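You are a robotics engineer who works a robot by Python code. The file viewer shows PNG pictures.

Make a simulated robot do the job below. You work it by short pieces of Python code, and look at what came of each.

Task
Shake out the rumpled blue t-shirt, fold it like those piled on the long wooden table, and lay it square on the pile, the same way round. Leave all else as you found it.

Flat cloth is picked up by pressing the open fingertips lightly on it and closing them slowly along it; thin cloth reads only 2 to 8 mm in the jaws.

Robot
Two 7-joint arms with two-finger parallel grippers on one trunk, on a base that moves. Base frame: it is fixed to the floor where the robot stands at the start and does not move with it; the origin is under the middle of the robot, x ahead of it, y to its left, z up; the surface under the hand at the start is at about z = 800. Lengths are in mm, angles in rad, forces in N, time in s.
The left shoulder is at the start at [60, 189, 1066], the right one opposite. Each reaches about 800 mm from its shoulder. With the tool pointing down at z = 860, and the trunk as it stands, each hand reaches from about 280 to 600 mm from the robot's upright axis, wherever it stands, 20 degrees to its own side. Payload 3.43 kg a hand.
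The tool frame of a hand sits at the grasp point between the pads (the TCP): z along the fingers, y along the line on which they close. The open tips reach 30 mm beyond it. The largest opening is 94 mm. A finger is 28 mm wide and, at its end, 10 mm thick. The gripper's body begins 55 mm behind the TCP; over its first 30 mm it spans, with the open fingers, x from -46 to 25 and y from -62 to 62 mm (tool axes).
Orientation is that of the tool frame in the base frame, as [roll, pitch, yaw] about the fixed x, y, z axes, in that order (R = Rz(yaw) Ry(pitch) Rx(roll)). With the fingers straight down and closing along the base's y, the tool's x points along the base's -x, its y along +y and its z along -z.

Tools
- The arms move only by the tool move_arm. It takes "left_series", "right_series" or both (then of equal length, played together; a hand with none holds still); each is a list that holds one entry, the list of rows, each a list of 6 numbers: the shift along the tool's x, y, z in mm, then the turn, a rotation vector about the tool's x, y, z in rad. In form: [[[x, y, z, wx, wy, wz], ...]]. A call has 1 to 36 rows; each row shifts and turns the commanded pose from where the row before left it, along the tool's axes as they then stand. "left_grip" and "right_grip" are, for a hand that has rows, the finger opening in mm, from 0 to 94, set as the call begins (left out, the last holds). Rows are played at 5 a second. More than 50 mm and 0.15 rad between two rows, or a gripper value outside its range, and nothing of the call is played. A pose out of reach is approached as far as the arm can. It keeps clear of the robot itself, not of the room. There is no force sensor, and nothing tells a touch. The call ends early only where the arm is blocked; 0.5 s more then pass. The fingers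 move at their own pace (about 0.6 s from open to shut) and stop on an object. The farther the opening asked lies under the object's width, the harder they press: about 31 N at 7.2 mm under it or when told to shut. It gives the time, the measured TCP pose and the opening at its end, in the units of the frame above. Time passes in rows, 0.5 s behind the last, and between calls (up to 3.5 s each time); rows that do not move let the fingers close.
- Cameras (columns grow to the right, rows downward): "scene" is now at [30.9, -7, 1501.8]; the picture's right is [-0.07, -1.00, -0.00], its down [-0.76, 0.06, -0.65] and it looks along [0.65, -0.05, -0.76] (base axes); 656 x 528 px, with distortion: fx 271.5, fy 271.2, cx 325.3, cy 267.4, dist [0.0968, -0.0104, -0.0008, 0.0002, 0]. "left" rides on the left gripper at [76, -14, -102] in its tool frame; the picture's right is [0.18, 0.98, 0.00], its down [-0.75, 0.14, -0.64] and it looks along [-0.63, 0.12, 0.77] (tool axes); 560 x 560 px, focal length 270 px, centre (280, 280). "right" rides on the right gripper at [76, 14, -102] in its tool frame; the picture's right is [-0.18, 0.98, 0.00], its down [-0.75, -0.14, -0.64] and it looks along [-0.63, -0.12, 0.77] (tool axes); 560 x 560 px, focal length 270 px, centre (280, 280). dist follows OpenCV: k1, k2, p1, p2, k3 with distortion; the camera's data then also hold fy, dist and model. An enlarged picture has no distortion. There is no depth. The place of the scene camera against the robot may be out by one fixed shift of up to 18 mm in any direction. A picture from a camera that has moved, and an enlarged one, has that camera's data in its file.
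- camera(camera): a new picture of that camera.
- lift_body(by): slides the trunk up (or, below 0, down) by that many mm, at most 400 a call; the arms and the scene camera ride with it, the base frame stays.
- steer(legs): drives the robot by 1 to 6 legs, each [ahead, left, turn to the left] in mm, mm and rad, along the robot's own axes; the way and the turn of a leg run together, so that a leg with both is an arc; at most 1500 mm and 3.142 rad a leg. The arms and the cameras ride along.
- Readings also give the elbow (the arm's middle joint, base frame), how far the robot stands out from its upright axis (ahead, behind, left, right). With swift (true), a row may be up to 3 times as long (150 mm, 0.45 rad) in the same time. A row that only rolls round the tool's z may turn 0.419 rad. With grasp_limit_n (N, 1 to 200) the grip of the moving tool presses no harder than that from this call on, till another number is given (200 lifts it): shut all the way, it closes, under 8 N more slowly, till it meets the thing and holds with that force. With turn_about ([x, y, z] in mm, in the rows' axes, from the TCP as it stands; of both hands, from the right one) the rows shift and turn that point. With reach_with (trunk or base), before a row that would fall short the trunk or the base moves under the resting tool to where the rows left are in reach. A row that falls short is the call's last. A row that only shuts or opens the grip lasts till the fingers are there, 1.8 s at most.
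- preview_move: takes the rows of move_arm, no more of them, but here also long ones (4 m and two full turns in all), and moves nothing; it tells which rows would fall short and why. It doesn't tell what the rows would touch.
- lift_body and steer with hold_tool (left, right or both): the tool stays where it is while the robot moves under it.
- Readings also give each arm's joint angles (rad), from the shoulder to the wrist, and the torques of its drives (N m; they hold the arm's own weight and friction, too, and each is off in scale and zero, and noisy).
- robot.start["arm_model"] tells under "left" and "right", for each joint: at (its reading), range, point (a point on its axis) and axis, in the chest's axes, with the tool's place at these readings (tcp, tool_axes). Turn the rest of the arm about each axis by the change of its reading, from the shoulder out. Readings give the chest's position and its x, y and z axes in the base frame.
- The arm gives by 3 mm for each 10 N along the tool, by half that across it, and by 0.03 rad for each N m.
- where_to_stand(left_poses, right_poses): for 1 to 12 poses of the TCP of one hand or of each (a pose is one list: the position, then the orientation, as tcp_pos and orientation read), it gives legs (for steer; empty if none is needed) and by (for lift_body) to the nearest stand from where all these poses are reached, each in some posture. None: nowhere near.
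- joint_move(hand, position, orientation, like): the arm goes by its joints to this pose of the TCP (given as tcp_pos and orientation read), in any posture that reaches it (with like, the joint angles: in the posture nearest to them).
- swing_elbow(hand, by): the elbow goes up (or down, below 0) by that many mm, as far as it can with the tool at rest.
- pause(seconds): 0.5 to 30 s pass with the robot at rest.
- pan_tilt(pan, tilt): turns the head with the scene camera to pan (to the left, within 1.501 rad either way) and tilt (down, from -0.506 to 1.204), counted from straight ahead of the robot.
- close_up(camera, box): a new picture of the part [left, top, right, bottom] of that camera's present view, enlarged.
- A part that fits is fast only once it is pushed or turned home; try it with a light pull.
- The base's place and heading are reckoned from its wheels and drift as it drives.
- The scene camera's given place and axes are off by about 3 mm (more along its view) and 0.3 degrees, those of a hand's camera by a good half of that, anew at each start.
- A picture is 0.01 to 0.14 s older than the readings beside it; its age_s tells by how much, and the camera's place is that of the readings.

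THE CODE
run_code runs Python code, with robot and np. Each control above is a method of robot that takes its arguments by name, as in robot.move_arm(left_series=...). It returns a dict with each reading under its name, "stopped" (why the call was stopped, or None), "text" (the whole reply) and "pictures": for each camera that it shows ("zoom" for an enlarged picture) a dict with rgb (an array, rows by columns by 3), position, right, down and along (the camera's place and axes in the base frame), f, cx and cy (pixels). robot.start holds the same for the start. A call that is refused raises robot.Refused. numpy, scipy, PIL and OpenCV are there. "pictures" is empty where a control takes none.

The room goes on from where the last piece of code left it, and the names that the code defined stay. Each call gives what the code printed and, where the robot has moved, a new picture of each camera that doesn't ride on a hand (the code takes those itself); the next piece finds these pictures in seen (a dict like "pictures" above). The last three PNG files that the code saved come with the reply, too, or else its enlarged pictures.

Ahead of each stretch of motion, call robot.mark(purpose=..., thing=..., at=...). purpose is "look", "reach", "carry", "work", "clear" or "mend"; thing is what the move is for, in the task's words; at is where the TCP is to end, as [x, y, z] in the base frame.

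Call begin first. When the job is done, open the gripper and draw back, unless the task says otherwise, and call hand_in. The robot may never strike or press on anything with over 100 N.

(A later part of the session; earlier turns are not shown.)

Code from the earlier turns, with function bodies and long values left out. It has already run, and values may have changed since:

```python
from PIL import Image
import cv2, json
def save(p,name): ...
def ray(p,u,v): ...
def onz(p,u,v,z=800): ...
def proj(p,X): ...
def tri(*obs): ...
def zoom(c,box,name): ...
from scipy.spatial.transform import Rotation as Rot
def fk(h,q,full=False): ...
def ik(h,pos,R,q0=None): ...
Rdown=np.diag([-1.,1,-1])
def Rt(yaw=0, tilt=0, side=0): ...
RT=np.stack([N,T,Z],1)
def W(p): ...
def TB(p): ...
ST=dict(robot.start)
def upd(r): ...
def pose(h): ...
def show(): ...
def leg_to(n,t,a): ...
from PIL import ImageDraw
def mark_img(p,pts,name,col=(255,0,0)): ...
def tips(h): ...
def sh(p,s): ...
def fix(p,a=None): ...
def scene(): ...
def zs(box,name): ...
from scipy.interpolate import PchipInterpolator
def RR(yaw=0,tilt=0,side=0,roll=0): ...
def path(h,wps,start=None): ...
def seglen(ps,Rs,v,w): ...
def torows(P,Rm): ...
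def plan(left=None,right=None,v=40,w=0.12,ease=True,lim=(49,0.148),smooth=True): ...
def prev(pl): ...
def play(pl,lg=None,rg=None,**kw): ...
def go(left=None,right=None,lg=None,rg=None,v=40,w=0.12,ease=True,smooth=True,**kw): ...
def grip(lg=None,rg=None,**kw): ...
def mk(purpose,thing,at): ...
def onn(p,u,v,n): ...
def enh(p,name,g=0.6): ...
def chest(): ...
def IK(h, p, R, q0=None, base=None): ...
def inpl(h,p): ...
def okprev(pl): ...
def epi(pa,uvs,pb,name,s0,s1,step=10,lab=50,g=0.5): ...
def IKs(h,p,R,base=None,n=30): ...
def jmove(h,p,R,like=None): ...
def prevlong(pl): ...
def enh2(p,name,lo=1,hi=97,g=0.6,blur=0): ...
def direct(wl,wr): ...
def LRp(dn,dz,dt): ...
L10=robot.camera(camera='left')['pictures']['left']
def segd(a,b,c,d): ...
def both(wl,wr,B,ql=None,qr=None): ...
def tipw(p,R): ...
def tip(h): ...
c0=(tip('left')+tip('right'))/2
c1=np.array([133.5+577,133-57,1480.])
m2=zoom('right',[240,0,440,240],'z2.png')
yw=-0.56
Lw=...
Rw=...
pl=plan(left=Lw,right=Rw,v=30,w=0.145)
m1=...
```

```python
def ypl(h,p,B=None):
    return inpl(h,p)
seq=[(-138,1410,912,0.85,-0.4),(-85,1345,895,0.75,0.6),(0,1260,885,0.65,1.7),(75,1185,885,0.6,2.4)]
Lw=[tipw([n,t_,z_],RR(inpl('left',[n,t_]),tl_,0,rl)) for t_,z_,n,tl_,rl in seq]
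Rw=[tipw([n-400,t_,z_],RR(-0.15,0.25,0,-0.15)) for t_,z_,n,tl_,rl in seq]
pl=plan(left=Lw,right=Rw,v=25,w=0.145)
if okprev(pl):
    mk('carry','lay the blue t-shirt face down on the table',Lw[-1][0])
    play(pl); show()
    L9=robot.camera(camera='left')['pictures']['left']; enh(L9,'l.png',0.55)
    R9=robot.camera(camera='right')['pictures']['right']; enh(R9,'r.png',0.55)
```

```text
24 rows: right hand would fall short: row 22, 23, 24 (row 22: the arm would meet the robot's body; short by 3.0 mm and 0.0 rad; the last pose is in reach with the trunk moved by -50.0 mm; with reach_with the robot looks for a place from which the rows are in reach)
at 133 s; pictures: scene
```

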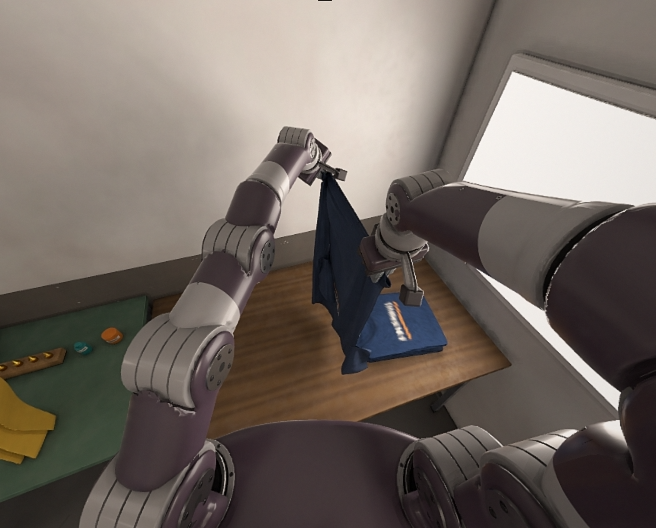

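```python
seq=[(-138,1410,912,0.85,-0.4),(-90,1350,898,0.75,0.6),(-20,1280,888,0.68,1.6),(50,1210,888,0.62,2.3)]
Lw=[tipw([n,t_,z_],RR(inpl('left',[n,t_]),tl_,0,rl)) for t_,z_,n,tl_,rl in seq]
Rw=[tipw([s[2]-400,s[0],s[1]],RR(-0.15,tr,0,-0.15)) for s,tr in zip(seq,(0.3,0.2,0.12,0.08))]
pl=plan(left=Lw,right=Rw,v=25,w=0.145)
if okprev(pl):
    mk('carry','lay the blue t-shirt face down on the table',Lw[-1][0])
    play(pl); show()
    L9=robot.camera(camera='left')['pictures']['left']; enh(L9,'l.png',0.55)
    R9=robot.camera(camera='right')['pictures']['right']; enh(R9,'r.png',0.55)
```

```text
24 rows: every row is in reach
left [ 873.5   56.6 1231.9] z [ 0.55 -0.18 -0.82] y [ 0.37 -0.82  0.43] w 7.5 q [-0.02  0.48  1.    0.75 -0.    0.29 -2.29]
right [ 487.7   53.  1232.1] z [ 0.08 -0.02 -1.  ] y [ 0.    1.   -0.02] w 7.2 q [-0.89  0.35  0.31  2.06 -0.18  0.36  0.75]
base [197.6  74.7   0. ] -0.301 chest z 1417.3 t 138.0
at 138 s; pictures: scene, l.png, r.png
```

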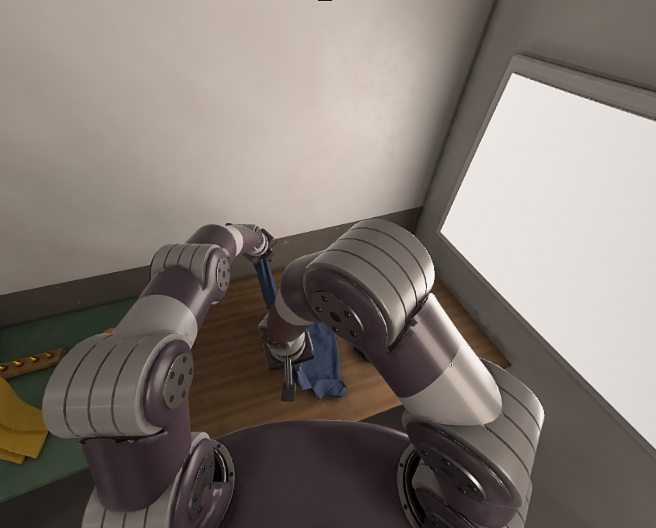

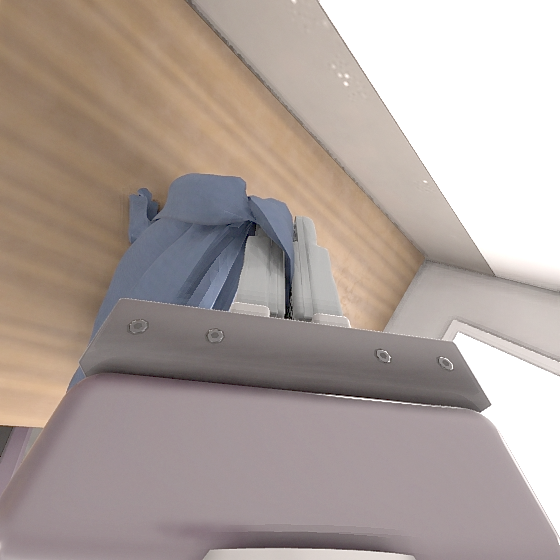

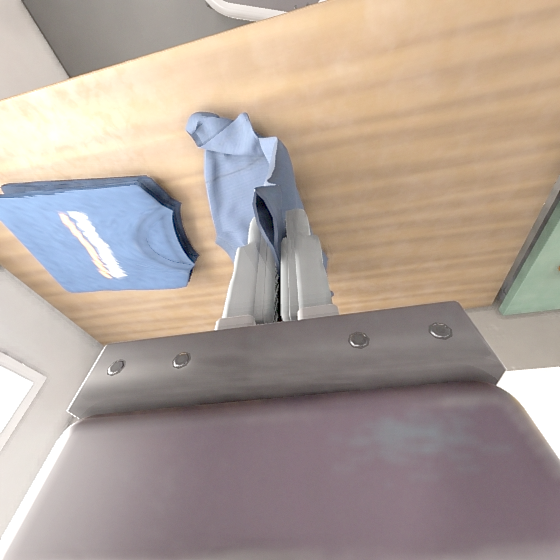

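```python
l=leg_to(195,245,-0.3)
upd(robot.steer(legs=[l],hold_tool='both')); show(); print(tip('left'),tip('right'))
seq=[(160,1100,888,0.62,2.4),(275,990,888,0.6,2.4)]
Lw=[tipw([n,t_,z_],RR(inpl('left',[n,t_]),tl_,0,rl)) for t_,z_,n,tl_,rl in seq]
Rw=[tipw([s[2]-400,s[0],s[1]],RR(-0.1,tr,0,-0.1)) for s,tr in zip(seq,(0.05,0.05))]
pl=plan(left=Lw,right=Rw,v=30,w=0.145)
if okprev(pl):
    mk('carry','lay the blue t-shirt face down on the table',Lw[-1][0])
    play(pl); show()
    R9=robot.camera(camera='right')['pictures']['right']; enh(R9,'r.png',0.55)
```

```text
left [ 873.3   52.5 1230.9] z [ 0.55 -0.18 -0.82] y [ 0.38 -0.82  0.43] w 7.5 q [-0.31  0.95  0.62  0.41 -0.32  0.58 -1.78]
right [ 486.    48.9 1232.8] z [ 0.08 -0.02 -1.  ] y [ 0.    1.   -0.02] w 7.2 q [-0.32  0.24  0.34  2.25 -0.09  0.22  0.11]
base [196.9 242.5   0. ] -0.295 chest z 1418.1 t 144.1
[ 887.12    48.056 1210.516] [ 488.141   48.465 1207.891]
12 rows: every row is in reach
left [ 870.5  281.6 1009.8] z [ 0.55 -0.12 -0.83] y [ 0.38 -0.84  0.38] w 7.5 q [ 0.08  1.15  0.94  0.4  -0.06  0.06 -2.34]
right [ 487.9  275.8 1014.6] z [ 0.05 -0.01 -1.  ] y [ 0.    1.   -0.01] w 7.1 q [-0.99  0.88  0.68  1.4  -0.27  0.14  0.96]
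base [196.9 242.4   0. ] -0.295 chest z 1415.7 t 147.1
at 147 s; pictures: scene, r.png
```

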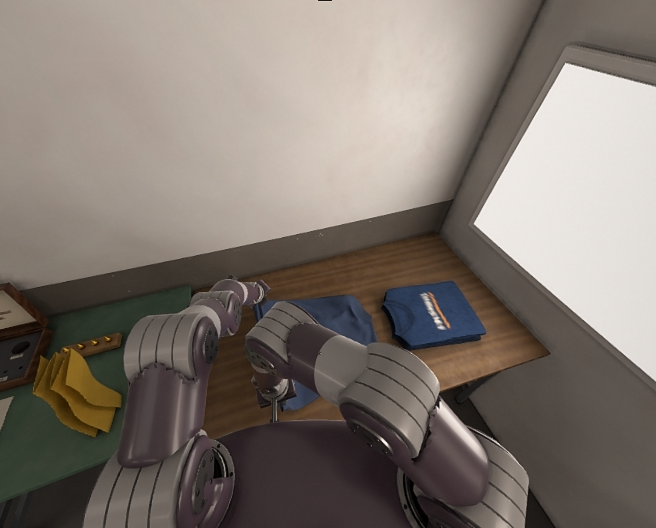

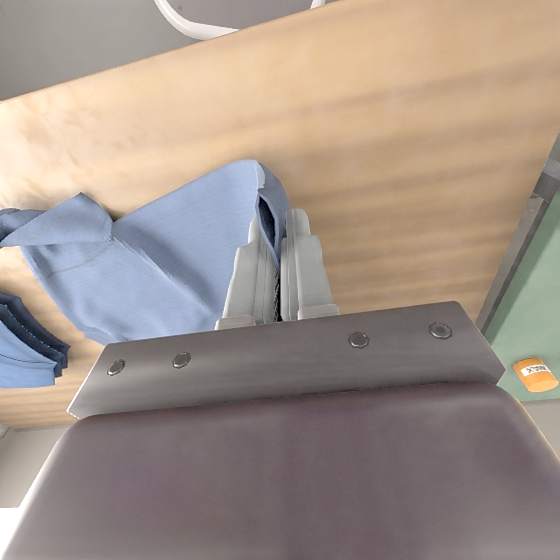

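```python
S12=scene()
for uv in[(371,318),(353,296),(377,340),(300,300)]: print(TB(onz(S12,*uv,805)).round())
upd(robot.lift_body(by=-220,hold_tool='both'))
l=leg_to(170,385,-0.25)
upd(robot.steer(legs=[l],hold_tool='both')); show(); print(tip('left'),tip('right'))
seq=[(380,890,888,0.6,2.4),(455,835,888,0.6,2.4),(485,825,888,0.6,2.4)]
Lw=[tipw([n,t_,z_],RR(inpl('left',[n,t_]),tl_,0,rl)) for t_,z_,n,tl_,rl in seq]
Rw=[tipw([s[2]-400,s[0],s[1]],RR(0,0.05,sd,0)) for s,sd in zip(seq,(-0.2,-0.45,-0.5))]
print(TB(Rw[-1][1][:,2]))
pl=plan(left=Lw,right=Rw,v=30,w=0.145); okprev(pl)
```

```text
[ 758. -154.  805.]
[ 891. -121.  805.]
[ 655. -135.  805.]
[942. 123. 805.]
STOPPED stopped in leg 1: the robot was blocked (the scanner: something stands in the base's way); the commanded pose is now the measured one
left [ 872.1  279.5 1010.3] z [ 0.55 -0.12 -0.83] y [ 0.38 -0.84  0.38] w 7.5 q [-0.2   1.63  0.4   0.13 -0.34  0.43 -1.89]
right [ 488.5  275.8 1015.8] z [ 0.05 -0.   -1.  ] y [ 0.  1. -0.] w 7.1 q [-0.6   0.67  0.96  1.42 -0.49  0.04  0.83]
base [174.2 368.9   0. ] -0.26 chest z 1409.3 t 159.2
[885.894 276.59  989.65 ] [489.7   275.729 990.829]
[ 0.044 -0.479 -0.876]
11 rows: left hand would fall short: row 6, 7, 8, 9, 10, 11 (row 6: the arm would meet the robot's body; short by 26.0 mm and 0.0 rad; the last pose is in reach with the trunk moved by -150.0 mm; with reach_with the robot looks for a place from which the rows are in reach)
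right hand would fall short: row 7, 8, 9, 10, 11 (row 7: the arm would meet the robot's body; short by 23.0 mm and 0.052 rad; no clear posture reaches the last pose from here; it does with the base 0.0 mm ahead and 200.0 to the left and the trunk moved by -150.0; with reach_with the robot looks for a place from which the rows are in reach)
at 159 s; pictures: scene
```

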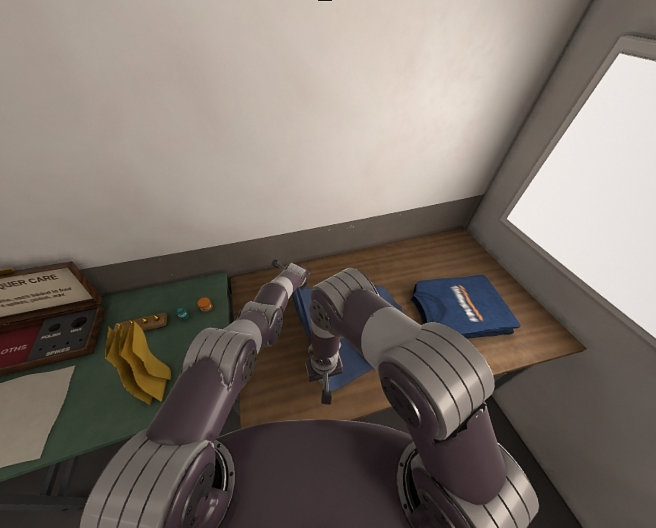

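```python
print(ST['text'])
for B in[(174,369,-0.26,1200),(174,369,-0.26,1260),(140,369,0,1200),(130,400,0,1200),(120,470,0,1200),(130,430,-0.1,1200)]:
    ql=ST['left_joint angles']; qr=ST['right_joint angles']
    for t_,z_ in[(276,990),(480,825)]:
        wl=tipw([888,t_,z_],RR(-0.2,0.7,0,2.4)); wr=tipw([488,t_,z_],RR(0,0.05,-0.3*(t_>300),0))
        ql,el,qr,er,dm=both(wl,wr,B,ql,qr); print(B,t_,ql.round(2),round(el,1),qr.round(2),round(er,1),round(dm))
```

```text
clock: 159.2
left_tcp_pos: [915.7, -13.6, 1010.3]
left_orientation: [2.715, -0.434, 0.291]
left_width: 7.5
left_joint angles: [-0.195, 1.628, 0.396, 0.126, -0.342, 0.426, -1.894]
left_joint torques: [0.37, -18.73, -10.96, -6.45, -0.23, -0.81, 0.04]
left_elbow: [638.1, 218.0, 1305.1]
right_tcp_pos: [551.0, 105.4, 1015.8]
right_orientation: [-3.138, 0.048, 2.814]
right_width: 7.1
right_joint angles: [-0.6, 0.672, 0.962, 1.424, -0.487, 0.044, 0.833]
right_joint torques: [0.16, -16.62, -7.86, -0.46, 0.07, 0.21, -0.03]
right_elbow: [484.3, 109.3, 1488.1]
trunk travel left (down, up): [-981.0, 9.0]
robot x, y, heading: [282.9, 294.0, -0.585]
stands out: [733.0, 254.0, 266.0, 279.0]
chest position: [284.5, 294.0, 1409.3]
chest axes: [[0.834, -0.5518, -0.0023], [0.5518, 0.834, -0.0003], [0.0021, -0.001, 1.0]]
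head pan, tilt: [0.0, 0.85]
stopped in leg 1: the robot was blocked (the scanner: something stands in the base's way); the commanded pose is now the measured one
(174, 369, -0.26, 1200) 276 [-0.2   0.77  0.87  0.45 -0.44  0.41 -1.79] 0.0 [-0.6   0.09  0.74  1.82 -0.04  0.45  0.37] 0.0 152
(174, 369, -0.26, 1200) 480 [ 0.2   1.06  0.76  0.72 -0.75 -0.13 -1.76] 0.0 [-1.17  1.06  0.47  1.02 -0.3   0.82  1.15] 0.0 93
(174, 369, -0.26, 1260) 276 [-0.2   0.93  0.94  0.24 -0.47  0.38 -1.76] 0.0 [-0.6   0.24  0.81  1.77 -0.06  0.28  0.39] 0.0 153
(174, 369, -0.26, 1260) 480 [ 0.2   1.3   0.71  0.53 -0.78 -0.13 -1.73] 0.0 [-1.17  1.27  0.42  0.9  -0.31  0.79  1.16] 0.0 105
(140, 369, 0, 1200) 276 [-0.43  1.63 -0.21  0.34 -0.23  0.69 -2.04] 5.7 [-0.33  0.04  0.74  1.9  -0.04  0.41  0.37] 0.0 138
(140, 369, 0, 1200) 480 [-0.09  1.66  0.34  0.03  0.17  0.42 -2.64] 0.0 [-0.92  1.    0.51  1.1  -0.31  0.77  1.18] 0.0 16
(130, 400, 0, 1200) 276 [-0.47  1.64 -0.21  0.34 -0.27  0.64 -1.98] 23.9 [-0.22  0.04  0.75  1.89 -0.03  0.41  0.24] 0.0 148
(130, 400, 0, 1200) 480 [-0.14  1.91 -0.21  0.34  0.09  0.4  -2.53] 0.4 [-0.86  0.93  0.59  1.14 -0.36  0.71  1.17] 0.0 22
(120, 470, 0, 1200) 276 [-0.55  1.66 -0.21  0.34 -0.36  0.56 -1.85] 59.4 [ 0.02  0.04  0.76  1.87  0.    0.42 -0.02] 0.0 170
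(120, 470, 0, 1200) 480 [-0.26  1.91 -0.21  0.34 -0.1   0.36 -2.26] 20.5 [-0.73  0.75  0.81  1.2  -0.46  0.6   1.15] 0.0 45
(130, 430, -0.1, 1200) 276 [-0.42  1.64 -0.21  0.34 -0.31  0.67 -1.92] 19.5 [-0.23  0.08  0.75  1.83 -0.01  0.44  0.14] 0.0 159
(130, 430, -0.1, 1200) 480 [-0.09  1.59  0.12  0.52  0.03  0.21 -2.44] 0.0 [-0.89  0.9   0.64  1.13 -0.39  0.69  1.13] 0.0 57
at 159 s; pictures: none, as the robot has not moved
```

```python
for B in[(174,369,-0.26,1210),(174,369,-0.26,1290)]:
  for sd in(0,0.3,0.5):
    ql=ST['left_joint angles']; qr=ST['right_joint angles']
    wl=tipw([888,480,825],RR(-0.45,0.7,0,2.3)); wr=tipw([488,480,825],RR(0,0.1,sd,0))
    ql,el,qr,er,dm=both(wl,wr,B,ql,qr); print(B,sd,ql.round(2),round(el,1),qr.round(2),round(er,1),round(dm))
r=upd(robot.lift_body(by=-190,hold_tool='both')); print(r['text']); show()
```

```text
(174, 369, -0.26, 1210) 0 [ 0.21  1.14  1.06  0.03  0.43  0.33 -3.  ] 28.5 [-1.09  0.83  0.72  1.17 -0.21  0.36  1.02] 0.0 108
(174, 369, -0.26, 1210) 0.3 [ 0.21  1.14  1.06  0.03  0.43  0.33 -3.  ] 28.5 [-0.96  0.47  1.48  0.67  0.59  0.3   0.14] 0.0 167
(174, 369, -0.26, 1210) 0.5 [ 0.21  1.14  1.06  0.03  0.43  0.33 -3.  ] 28.5 [-0.87  0.43  1.66  0.55  1.24  0.37 -0.57] 0.0 206
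(174, 369, -0.26, 1290) 0 [ 0.21  1.59  0.66  0.03  0.43  0.3  -3.  ] 31.4 [-1.09  1.11  0.67  1.   -0.24  0.3   1.06] 0.0 108
(174, 369, -0.26, 1290) 0.3 [ 0.21  1.59  0.66  0.03  0.43  0.3  -3.  ] 31.4 [-0.96  0.84  1.47  0.34  0.64  0.28  0.09] 0.0 174
(174, 369, -0.26, 1290) 0.5 [ 0.21  1.59  0.66  0.03  0.43  0.3  -3.  ] 31.4 [-0.87  1.12  0.66  1.28 -0.9  -0.46  1.5 ] 0.0 169
clock: 161.2
left_tcp_pos: [914.4, -13.2, 1010.2]
left_orientation: [2.715, -0.434, 0.291]
left_width: 7.5
left_joint angles: [-0.195, 1.613, 0.412, 0.124, -0.344, 0.426, -1.894]
left_joint torques: [-0.17, -17.97, -10.67, -6.46, -0.24, -0.78, -0.02]
left_elbow: [644.1, 220.1, 1300.4]
right_tcp_pos: [551.3, 105.5, 1017.5]
right_orientation: [-3.138, 0.048, 2.814]
right_width: 7.1
right_joint angles: [-0.6, 0.661, 0.967, 1.428, -0.447, 0.047, 0.791]
right_joint torques: [0.25, -16.65, -8.0, -0.37, 0.04, 0.22, -0.02]
right_elbow: [483.9, 109.3, 1490.3]
right hand out of reach, approached as far as the arm can: row 1
trunk travel left (down, up): [-980.0, 10.0]
robot x, y, heading: [282.9, 294.0, -0.585]
stands out: [733.0, 254.0, 266.0, 279.0]
chest position: [284.5, 294.8, 1407.1]
chest axes: [[0.834, -0.5518, -0.0023], [0.5518, 0.834, -0.0003], [0.0021, -0.001, 1.0]]
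head pan, tilt: [0.0, 0.85]
left [ 870.7  279.5 1010.2] z [ 0.55 -0.12 -0.83] y [ 0.38 -0.84  0.38] w 7.5 q [-0.2   1.61  0.41  0.12 -0.34  0.43 -1.89]
right [ 488.8  276.  1017.5] z [ 0.05 -0.   -1.  ] y [ 0.  1. -0.] w 7.1 q [-0.6   0.66  0.97  1.43 -0.45  0.05  0.79]
base [174.2 368.9   0. ] -0.26 chest z 1407.1 t 161.2
at 161 s; pictures: scene
```

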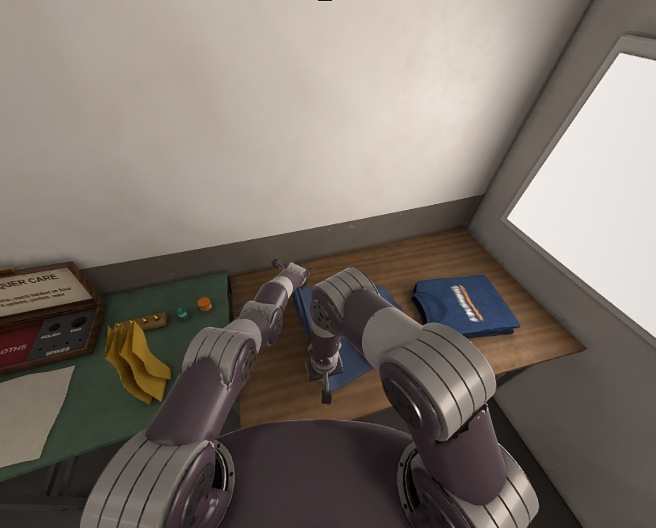

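```python
Lw=[tipw([888,365,1000],RR(-0.27,0.65,0,2.35))]; Rw=[tipw([488,365,1000],RR(0,0.1,0.5,0))]
pl=plan(left=Lw,right=Rw,v=25,w=0.12)
if okprev(pl):
    mk('carry','lay the blue t-shirt face down on the table',[888,485,845])
    play(pl); show()
    r=upd(robot.lift_body(by=-140)); show()
    Lw=[tipw([888,440,835],RR(-0.18,0.65,0,2.35)),tipw([888,488,822],RR(-0.12,0.65,0,2.35))]; Rw=[tipw([488,440,835],RR(0,0.1,0.55,0)),tipw([488,488,822],RR(0,0.1,0.6,0))]
    pl=plan(left=Lw,right=Rw,v=25,w=0.12); okprev(pl)
```

```text
6 rows: every row is in reach
left [ 874.9  369.2 1019.1] z [ 0.59 -0.15 -0.79] y [ 0.36 -0.83  0.43] w 7.5 q [-0.02  1.27  0.73  0.39 -0.18  0.1  -2.16]
right [ 485.1  352.4 1022.5] z [ 0.09  0.48 -0.87] y [-0.05  0.88  0.48] w 7.1 q [-0.54  1.04  0.4   1.85 -0.89 -0.59  1.12]
base [174.2 368.9   0. ] -0.26 chest z 1410.8 t 163.2
left [874.3 370.3 881.3] z [ 0.59 -0.15 -0.79] y [ 0.36 -0.83  0.43] w 7.5 q [-0.02  1.28  0.72  0.38 -0.18  0.1  -2.16]
right [485.2 353.2 883.3] z [ 0.09  0.48 -0.87] y [-0.04  0.88  0.47] w 7.1 q [-0.55  1.04  0.42  1.82 -0.9  -0.59  1.13]
base [174.2 368.9   0. ] -0.26 chest z 1270.5 t 165.7
7 rows: every row is in reach
at 166 s; pictures: scene
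```

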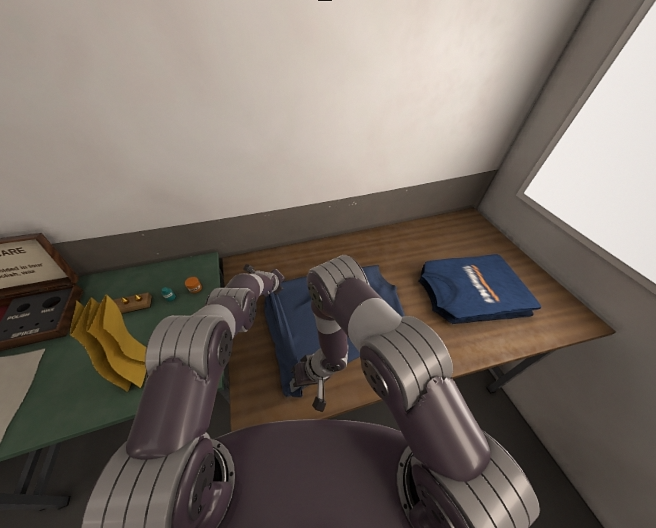

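```python
Lw=[tipw([888,435,840],RR(-0.18,0.65,0,2.35)),tipw([888,475,826],RR(-0.12,0.65,0,2.35))]; Rw=[tipw([488,435,840],RR(0,0.1,0.5,0)),tipw([488,475,826],RR(0,0.1,0.5,0))]
pl=plan(left=Lw,right=Rw,v=22,w=0.12)
if okprev(pl):
    play(pl); show()
    L9=robot.camera(camera='left')['pictures']['left']; enh(L9,'l.png',0.55)
    R9=robot.camera(camera='right')['pictures']['right']; enh(R9,'r.png',0.55)
    m1=zs([220,245,440,420],'z1.png'); enh(m1,'z1.png',0.6)
```

```text
7 rows: every row is in reach
left [874.8 476.5 845.1] z [ 0.6  -0.08 -0.79] y [ 0.47 -0.77  0.43] w 7.5 q [ 0.16  1.33  0.84  0.24  0.28  0.08 -2.65]
right [485.1 461.6 846.9] z [ 0.09  0.48 -0.87] y [-0.05  0.88  0.48] w 7.1 q [-0.86  1.2   0.34  1.61 -0.78 -0.52  1.35]
base [174.2 368.9   0. ] -0.26 chest z 1269.2 t 167.9
at 168 s; pictures: scene, l.png, r.png, z1.png
```

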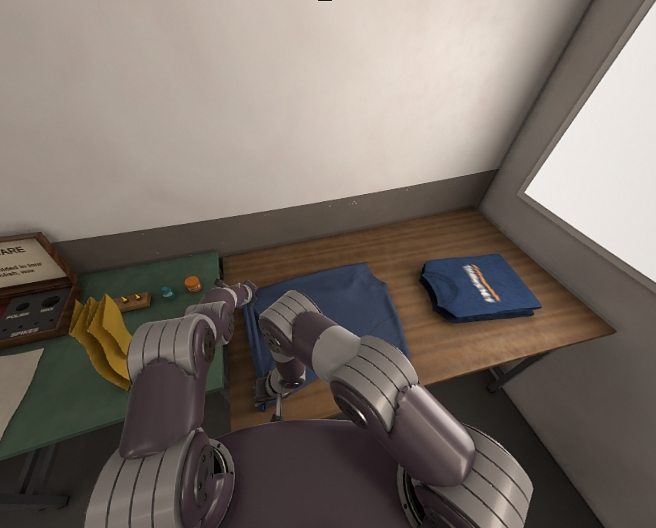

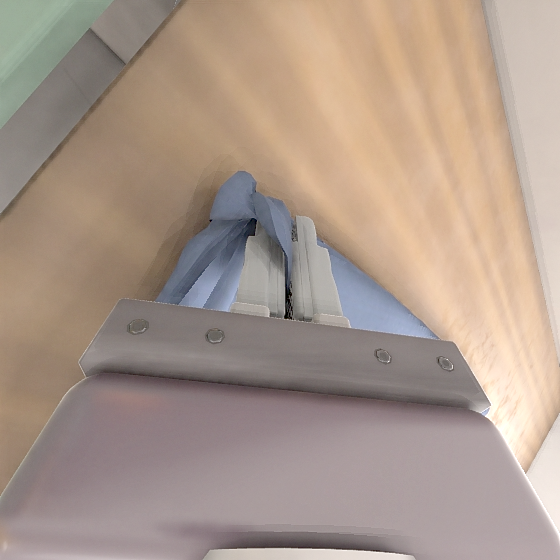

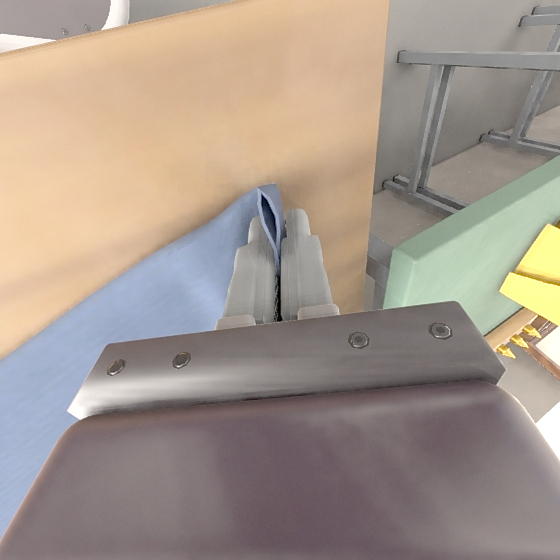

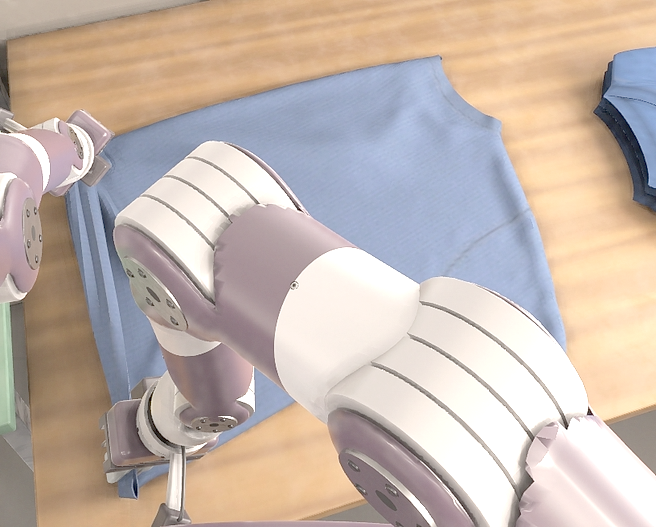

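```python
mk('clear','blue t-shirt',[560,100,1050])
grip(lg=45,rg=45)
Lw=[([850,478,900],RR(-0.12,0.62,0,2.3)),([740,560,1040],RR(0.0,0.35,0,1.5)),([600,560,1060],RR(0,0.15,0,1.3))]
Rw=[([478,440,905],RR(0,0.1,0.45,0)),([480,250,1020],RR(0,0.1,0.1,-0.4)),([500,60,1060],RR(0,0.1,0,-1.0))]
pl=plan(left=Lw,right=Rw,v=42,w=0.14)
if okprev(pl):
    play(pl,lg=60,rg=60); show()
```

```text
14 rows: right hand would fall short: row 14 (row 14: joint 5 at its end (1 is at the shoulder); short by 18.0 mm and 0.052 rad; another posture of the arm reaches the last pose; with reach_with the robot looks for a place from which the rows are in reach)
at 169 s; pictures: scene
```

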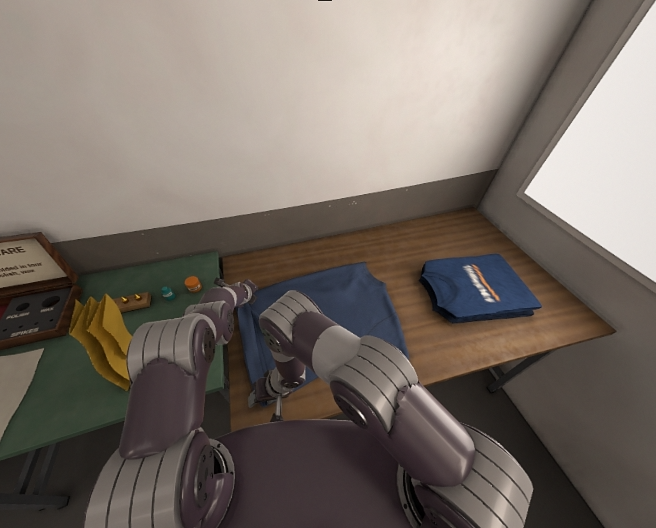

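```python
def PL(h,p,tilt,net,side=0):
    a_=inpl(h,p); return (list(p),RR(a_,tilt,side,a_-net))
Lw=[([850,478,900],RR(-0.12,0.62,0,2.3)),PL('left',[740,550,1040],0.3,-1.6),PL('left',[600,560,1060],0.1,-1.4)]
Rw=[PL('right',[478,440,905],0.4,0.1),PL('right',[490,250,1020],0.1,0.5),PL('right',[510,50,1060],0.0,1.0)]
pl=plan(left=Lw,right=Rw,v=42,w=0.14)
if okprev(pl):
    play(pl,lg=60,rg=60); show()
    l=leg_to(150,210,0); print(l)
```

```text
15 rows: right hand would fall short: row 12, 13, 14 (row 12: joint 5 at its end (1 is at the shoulder); short by 30.0 mm and 0.07 rad; another posture of the arm reaches the last pose; with reach_with the robot looks for a place from which the rows are in reach)
at 169 s; pictures: scene
```

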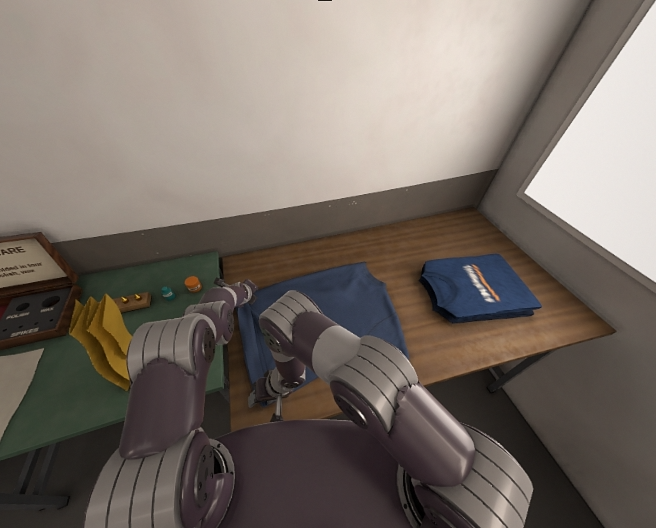

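```python
def params(h):
    # present pose as (n,t,z,tilt,side,net) about the arm's plane
    p,R=pose(h); p=TB(p); a_=inpl(h,p)
    M=(RT@Rot.from_euler('z',a_).as_matrix()).T@R@Rdown.T   # = Ry(-tilt) Rx(side) Rz(-roll)
    e=Rot.from_matrix(M).as_euler('YXZ'); return np.r_[p,-e[0],e[1],a_+e[2]]
def Rpar(h,x):
    a_=inpl(h,x[:3]); return RR(a_,x[3],x[4],a_-x[5])
def planp(left=None,right=None,v=40,w=0.13,ease=True,sync=True,lim=(49,0.148)):
    H={}
    for h,x in(('left',left),('right',right)):
        if x is not None and len(x):
            X=np.array([params(h)]+[list(k) for k in x],float)
            X[0,5]+=2*np.pi*np.round((X[1,5]-X[0,5])/(2*np.pi)); H[h]=X
    Ls={h:seglen(H[h][:,:3],[Rpar(h,x) for x in H[h]],v,w) for h in H}
    if sync and len(H)==2 and len(Ls['left'])==len(Ls['right']):
        m=np.maximum(Ls['left'],Ls['right']); Ls={h:m for h in H}
    n=int(np.ceil(max(x.sum() for x in Ls.values())))+(1 if ease else 0)
    while True:
        out={};ok=True; inc=np.ones(n)
        if ease and n>2: inc[0]=0.55; inc[-1]=0.45
        u=np.clip(np.r_[0,np.cumsum(inc)]/inc.sum(),0,1)
        for h in H:
            k=np.r_[0,np.cumsum(Ls[h])]/Ls[h].sum(); k[-1]=1
            X=PchipInterpolator(k,H[h])(u)
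            rows=torows([W(x[:3]) for x in X],[Rpar(h,x) for x in X]); out[h]=rows; a_=np.array(rows)
            if np.linalg.norm(a_[:,:3],axis=1).max()>lim[0] or np.linalg.norm(a_[:,3:],axis=1).max()>lim[1]: ok=False
        if ok: return out
        n+=1
print(params('left'),params('right'),np.abs(Rpar('right',params('right'))-pose('right')[1]).max())
Lw=[[850,478,905,0.62,0,-2.4],[740,550,1040,0.3,0,-1.9],[600,560,1060,0.1,0,-1.57]]
for sd in(0,-0.03,-0.08):
    Rw=[[478,435,910,0.45,sd,0.1],[490,250,1020,0.15,0,0.6],[510,50,1060,0.0,0,1.2]]
    pl=planp(left=Lw,right=Rw,v=42,w=0.14)
    if okprev(pl):
        play(pl,lg=60,rg=60); show(); break
```

```text
[878.047 475.458 847.6     0.656  -0.015  -2.47 ] [486.352 460.081 846.3     0.423   0.29   -0.041] 2.498001805406602e-16
16 rows: every row is in reach
left [ 598.8  559.8 1057.5] z [ 0.09  0.01 -1.  ] y [1.   0.   0.09] w 59.9 q [ 0.33  0.3   0.52  2.02 -0.01  0.2  -1.63]
right [ 511.1   49.7 1060.8] z [ 0.    0.01 -1.  ] y [-0.93  0.36  0.  ] w 60.2 q [ 0.1   0.6   0.11  2.06  0.02  0.37 -1.58]
base [174.2 368.9   0. ] -0.26 chest z 1275.1 t 174.4
at 174 s; pictures: scene
```

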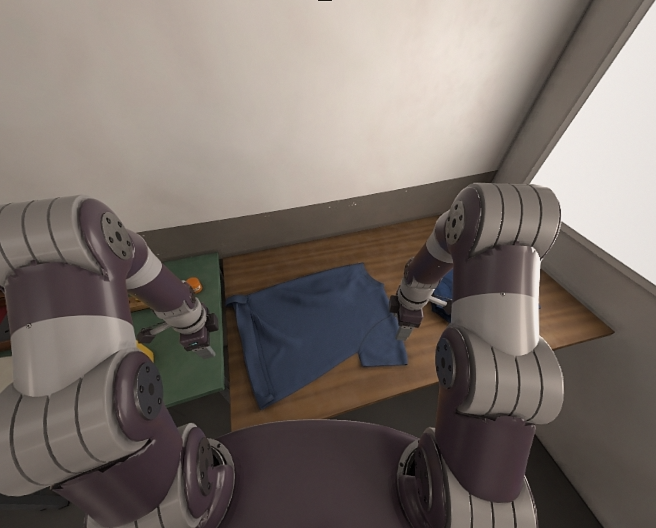

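```python
def ortho(p,name,n0=350,n1=1100,t0=-260,t1=600,z=805,sc=1.1,g=0.65,gain=1.6,grid=50,pts=None,polys=None):
    Wd=int((t1-t0)*sc); Hd=int((n1-n0)*sc)
    tt,nn=np.meshgrid(t1-np.arange(Wd)/sc,n1-np.arange(Hd)/sc)
    X=np.stack([nn.ravel(),tt.ravel(),np.full(nn.size,z)],1)@RT.T
    uv=proj(p,X).astype(np.float32); back=((X-np.array(p['position']))@np.array(p['along']))<=0; uv[back]=-10
    im=cv2.remap(np.asarray(p['rgb']).astype(np.uint8),uv[:,0].reshape(Hd,Wd),uv[:,1].reshape(Hd,Wd),cv2.INTER_CUBIC)
    im=(np.clip(im/255*gain,0,1)**g*255).astype(np.uint8); I=Image.fromarray(im); d=ImageDraw.Draw(I,'RGBA')
    for t_ in range(int(np.ceil(t0/grid))*grid,t1,grid):
        x=(t1-t_)*sc; d.line([x,0,x,Hd],fill=(255,255,255,70 if t_%100==0 else 25))
        if t_%100==0 or grid<50: d.text((x+2,2),str(t_),fill=(255,255,0))
    for n_ in range(int(np.ceil(n0/grid))*grid,n1,grid):
        y=(n1-n_)*sc; d.line([0,y,Wd,y],fill=(255,255,255,70 if n_%100==0 else 25))
        if n_%100==0 or grid<50: d.text((2,y+2),str(n_),fill=(255,255,0))
    for q in pts or []:
        x=(t1-q[1])*sc;y=(n1-q[0])*sc; d.ellipse([x-3,y-3,x+3,y+3],fill=(255,0,0))
    for pg in polys or []:
        d.line([((t1-q[1])*sc,(n1-q[0])*sc) for q in list(pg)+[pg[0]]],fill=(255,0,0),width=1)
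    I.save(name)
    return lambda x,y: np.array([n1-y/sc,t1-x/sc])
m1=zs([215,245,430,420],'z1.png'); enh(m1,'z1.png',0.6)
O=ortho(m1,'o.png')
```

```text
at 174 s; pictures: z1.png, o.png
```

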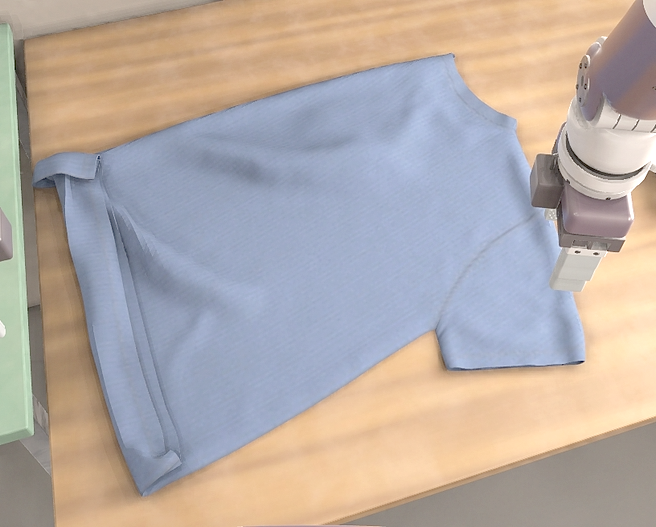

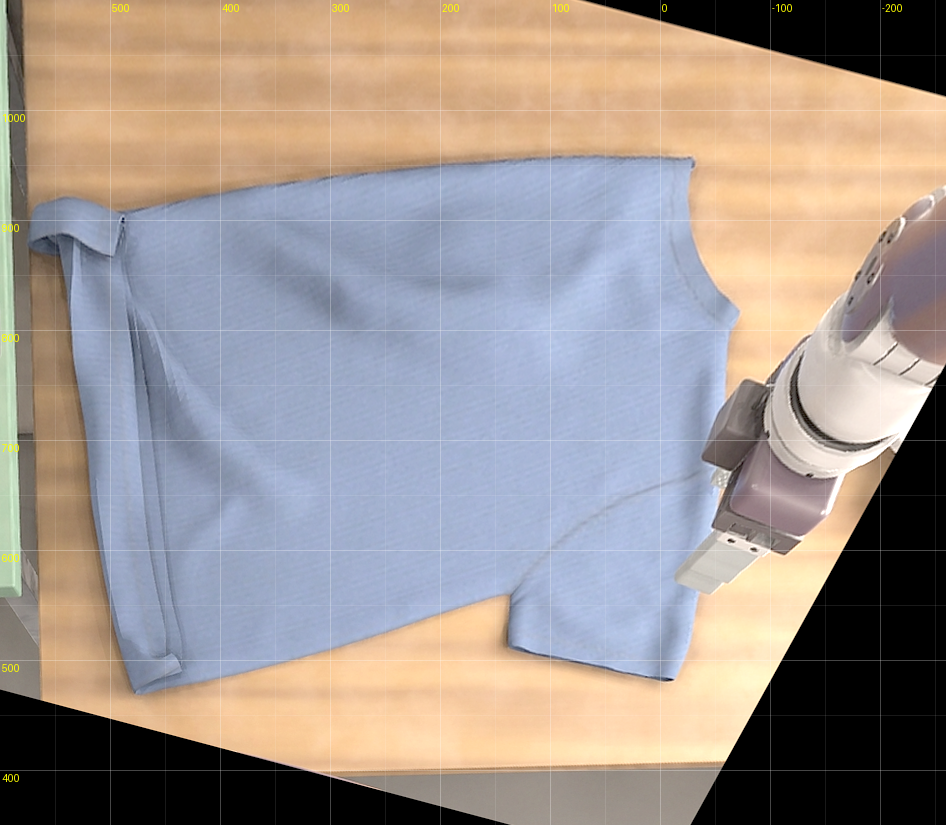

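```python
enh(L10,'l.png',0.6)
I=Image.open('l.png').crop((20,180,220,420)).resize((800,960),Image.LANCZOS); I.save('l.png')
for uv in[(95,208),(62,262),(175,255)]: print('base',[TB(onz(L10,*uv,z)).round() for z in(200,300)])
for uv in[(80,262),(100,266),(135,283),(60,360),(88,345),(108,300)]: print(uv,[onn(L10,*uv,n).round() for n in(133,183,233)])
for B in[(235,190,0,1275),(200,190,0,1275),(170,190,0,1275)]:
    print(B,[np.round(x,2) for x in IK('left',[490,440,835],RR(0,0,0,1.57),base=B)],[np.round(x,2) for x in IK('right',[490,10,830],RR(0,0,0,-1.57),base=B)])
for n_ in(950,985):
  for tl_ in(1.1,1.3,1.45):
    B=(235,190,0,1415); print(n_,tl_,round(IK('left',[n_-25,490,1470],RR(0.15,tl_,0,1.57),base=B)[1]),round(IK('right',[n_-25,-30,1585],RR(0,tl_,0,-1.57),base=B)[1]))
```

```text
base [array([254., 324., 200.]), array([280., 331., 300.])]
base [array([-35., 307., 200.]), array([ 11., 316., 300.])]
base [array([248., -74., 200.]), array([274., -38., 300.])]
(80, 262) [array([133., 292., 504.]), array([183., 306., 618.]), array([233., 321., 731.])]
(100, 266) [array([133., 226., 464.]), array([183., 247., 582.]), array([233., 269., 699.])]
(135, 283) [array([133.,  88., 477.]), array([183., 124., 593.]), array([233., 160., 709.])]
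(60, 360) [array([ 133.,  282., 1014.]), array([ 183.,  298., 1075.]), array([ 233.,  314., 1135.])]
(88, 345) [array([133., 232., 941.]), array([ 183.,  253., 1009.]), array([ 233.,  274., 1077.])]
(108, 300) [array([133., 190., 692.]), array([183., 216., 786.]), array([233., 241., 880.])]
(235, 190, 0, 1275) [array([ 0.3 ,  0.91,  0.88,  1.73,  0.  , -0.38, -1.87]), np.float64(0.0)] [array([-0.04,  1.13,  0.57,  1.94, -0.  , -0.5 , -1.53]), np.float64(0.0)]
(200, 190, 0, 1275) [array([ 0.26,  0.94,  0.8 ,  1.68,  0.  , -0.27, -1.83]), np.float64(0.0)] [array([-0.04,  1.14,  0.48,  1.9 , -0.  , -0.38, -1.53]), np.float64(0.0)]
(170, 190, 0, 1275) [array([ 0.23,  0.97,  0.72,  1.64,  0.  , -0.19, -1.8 ]), np.float64(0.0)] [array([-0.03,  1.16,  0.41,  1.85, -0.  , -0.28, -1.54]), np.float64(0.0)]
950 1.1 0 0
950 1.3 0 0
950 1.45 0 0
985 1.1 0 0
985 1.3 0 0
985 1.45 0 0
at 174 s; pictures: l.png
```

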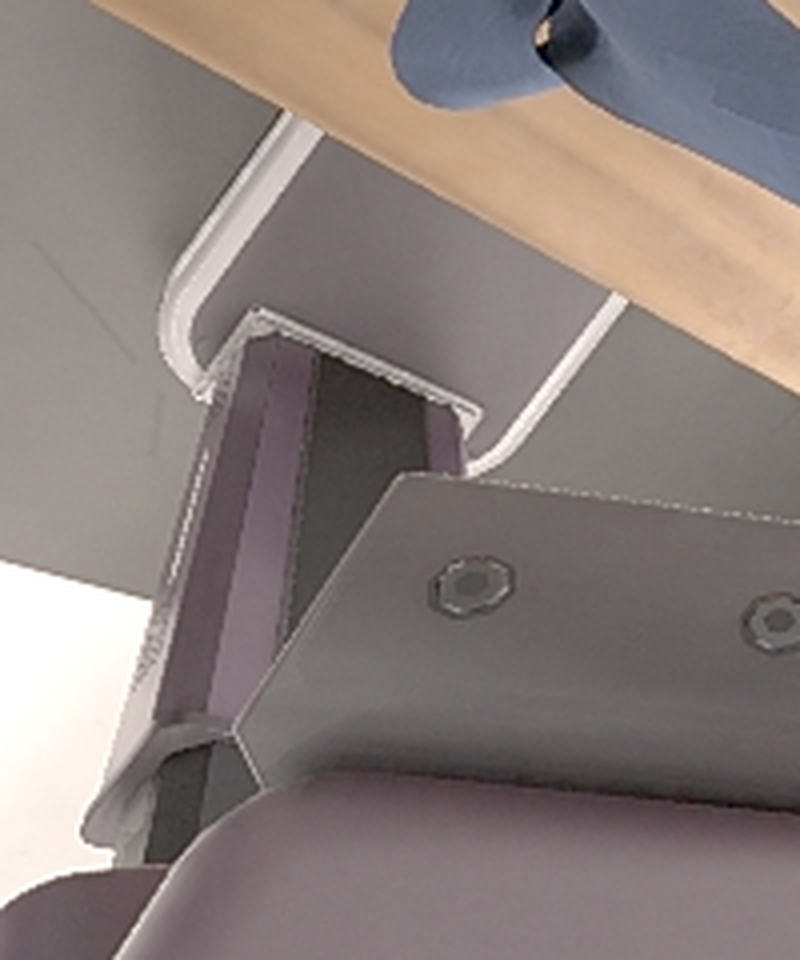

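```python
mk('mend','take the blue t-shirt by its near hem corner and cuff',[495,445,930])
upd(robot.steer(legs=[leg_to(225,215,0)])); show()
pl=planp(left=[[495,440,935,0,0,-1.31]],right=[[500,15,935,0,0,1.8]],v=40)
if okprev(pl):
    play(pl,lg=50,rg=60); show()
    La=robot.camera(camera='left')['pictures']['left']; enh(La,'l.png',0.7)
    Ra=robot.camera(camera='right')['pictures']['right']; enh(Ra,'r.png',0.7)
```

```text
left [ 588.3  504.7 1056.9] z [ 0.09  0.03 -1.  ] y [0.97 0.24 0.09] w 59.9 q [ 0.33  0.3   0.52  2.02 -0.    0.2  -1.64]
right [ 628.6  -11.7 1060.2] z [-0.    0.01 -1.  ] y [-0.99  0.12  0.  ] w 60.2 q [ 0.1   0.59  0.11  2.06  0.02  0.37 -1.58]
base [220.8 216.4   0. ] -0.012 chest z 1275.6 t 176.5
6 rows: every row is in reach
left [497.  438.9 936.5] z [ 0.  0. -1.] y [0.97 0.26 0.  ] w 50.1 q [ 0.17  0.51  0.81  2.05  0.02 -0.23 -1.49]
right [499.1  15.8 934. ] z [-0.  0. -1.] y [-0.97 -0.23  0.  ] w 60.2 q [ 0.04  0.74  0.47  2.23  0.   -0.31 -1.85]
base [220.6 216.5   0. ] -0.012 chest z 1268.8 t 178.7
at 179 s; pictures: scene, l.png, r.png
```

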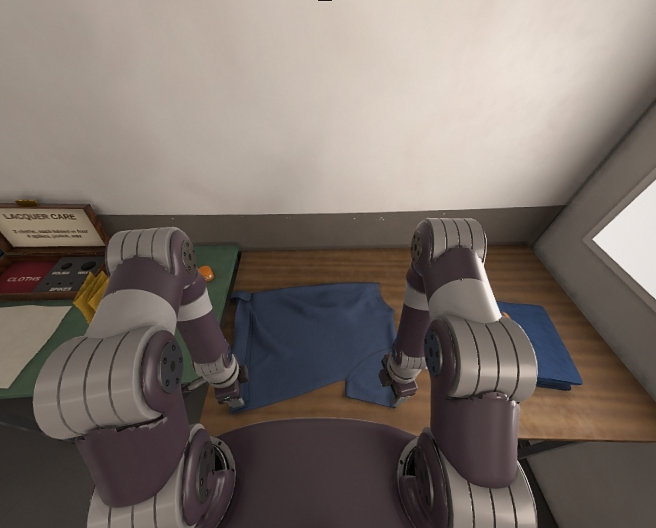

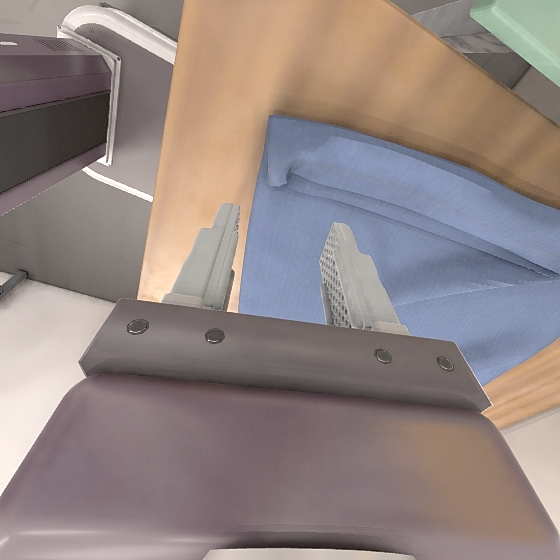

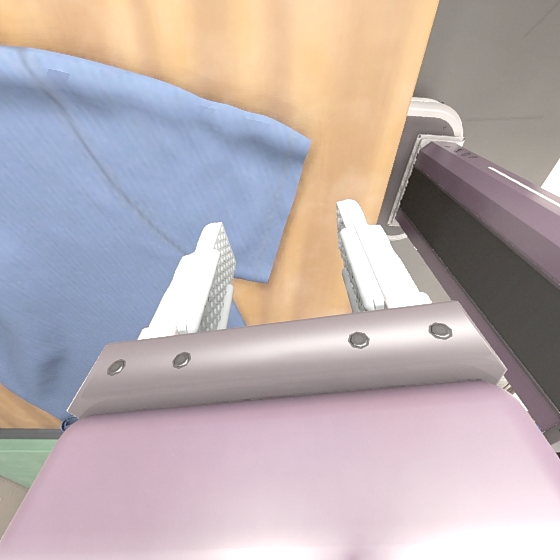

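```python
la=zoom('left',[240,100,350,210],'z1.png'); enh2(la,'z1.png',0.5,99,0.9)
sa=zs([215,375,275,425],'z2.png'); enh(sa,'z2.png',0.6)
Sa=scene()
X,e=tri((Ra,310,141),(m1,584,362)); print('cuff top',TB(X),e)
X,e=tri((Ra,268,282),(m1,446,369)); print('cuff bot',TB(X),e)
X,e=tri((La,269,116),(m1,143,495)); print('hem fold corner',TB(X),e)
X,e=tri((La,287,182),(m1,181,463)); print('hem tip',TB(X),e)
print([TB(onz(Ra,*uv,805)).round() for uv in[(310,141),(268,282),(20,48),(438,0),(378,222)]],[TB(onz(La,*uv,805)).round() for uv in[(269,116),(240,310),(186,0),(138,297)]])
X,e=tri((Ra,268,282),(Sa,347,397)); print('cuff bot',TB(X),e)
```

```text
cuff top [478.67  -10.59  809.361] [1.4, 1.4]
cuff bot [510.351 138.216 803.868] [3.0, 3.0]
hem fold corner [470.931 475.106 806.2  ] [1.5, 1.5]
hem tip [501.656 434.32  792.73 ] [7.2, 7.2]
[array([477., -10., 805.]), array([508., 136., 805.]), array([672., -57., 805.]), array([409., -91., 805.]), array([404.,  56., 805.])] [array([472., 474., 805.]), array([524., 267., 805.]), array([402., 508., 805.]), array([407., 237., 805.])]
cuff bot [508.725 131.493 810.802] [1.4, 1.4]
at 179 s; pictures: z1.png, z2.png
```

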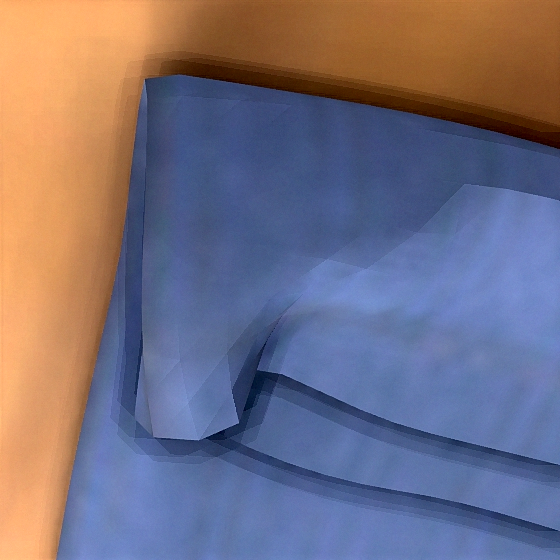

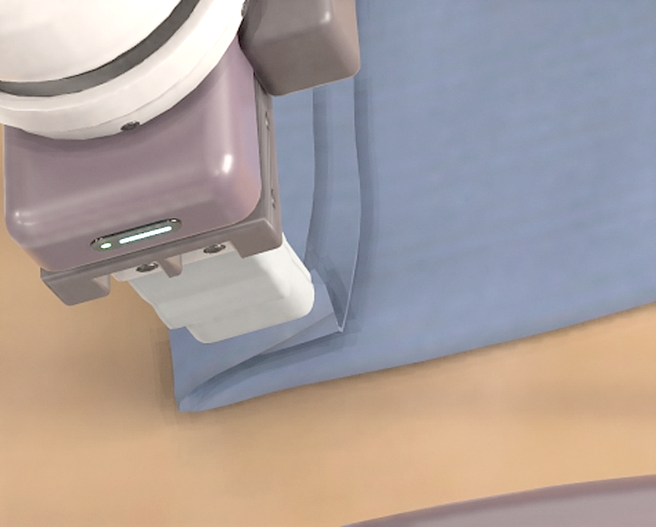

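```python
for o in[[(la,153,437),(sa,342,331)],[(la,238,425),(sa,342,331)],[(la,200,440),(sa,342,331)],[(la,146,78),(sa,180,409)],[(la,153,437),(m1,181,463)],[(la,238,425),(m1,172,452)]]:
    X,e=tri(*o); print(TB(X).round(1),e)
for uv in[(153,437),(238,425),(262,370),(240,440),(146,78)]: print(uv,[TB(onz(la,*uv,z)).round() for z in(810,820,830)])
```

```text
[490.7 431.3 819. ] [1.9, 1.9]
[500.  435.  803.6] [6.9, 6.9]
[495.7 432.7 812.6] [5.1, 5.1]
[471.6 475.  810.7] [0.1, 0.1]
[489.3 432.6 819.4] [3.5, 3.5]
[501.1 440.3 820.9] [2.9, 2.9]
(153, 437) [array([494., 428., 810.]), array([492., 431., 820.]), array([491., 435., 830.])]
(238, 425) [array([506., 436., 810.]), array([504., 439., 820.]), array([502., 442., 830.])]
(262, 370) [array([505., 445., 810.]), array([504., 448., 820.]), array([502., 451., 830.])]
(240, 440) [array([507., 433., 810.]), array([505., 437., 820.]), array([503., 440., 830.])]
(146, 78) [array([472., 475., 810.]), array([471., 476., 820.]), array([471., 478., 830.])]
at 179 s; pictures: none, as the robot has not moved
```

```python
mk('reach','near hem corner and near cuff of the blue t-shirt',[497,14,830])
pl=planp(left=[[499,446,870,0,0,-1.3],[499,446,845,0,0,-1.3]],right=[[497,13,860,0,0,1.38],[497,13,830,0,0,1.38]],v=22)
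if okprev(pl):
    play(pl,lg=44,rg=62); show()
    print(ST['left_joint torques'],ST['right_joint torques'])
    la=zoom('left',[200,130,380,310],'z1.png'); enh2(la,'z1.png',0.5,99,0.8)
    ra=zoom('right',[180,120,380,320],'z2.png'); enh2(ra,'z2.png',0.5,99,0.8)
```

```text
7 rows: every row is in reach
left [495.2 448.2 843.9] z [-0.   -0.01 -1.  ] y [ 0.96  0.27 -0.  ] w 44.0 q [ 0.22  0.84  0.88  1.74 -0.02 -0.32 -1.48]
right [497.2  12.1 832.8] z [ 0.01 -0.   -1.  ] y [-0.98  0.19 -0.01] w 62.1 q [ 0.05  1.08  0.56  1.93  0.   -0.44 -1.44]
base [220.6 216.5   0. ] -0.012 chest z 1269.0 t 180.5
[-0.77, -10.42, -4.56, 0.7, 0.26, 0.12, 0.09] [-0.36, -14.61, -4.53, 0.66, 0.02, 0.08, -0.06]
at 181 s; pictures: scene, z1.png, z2.png
```

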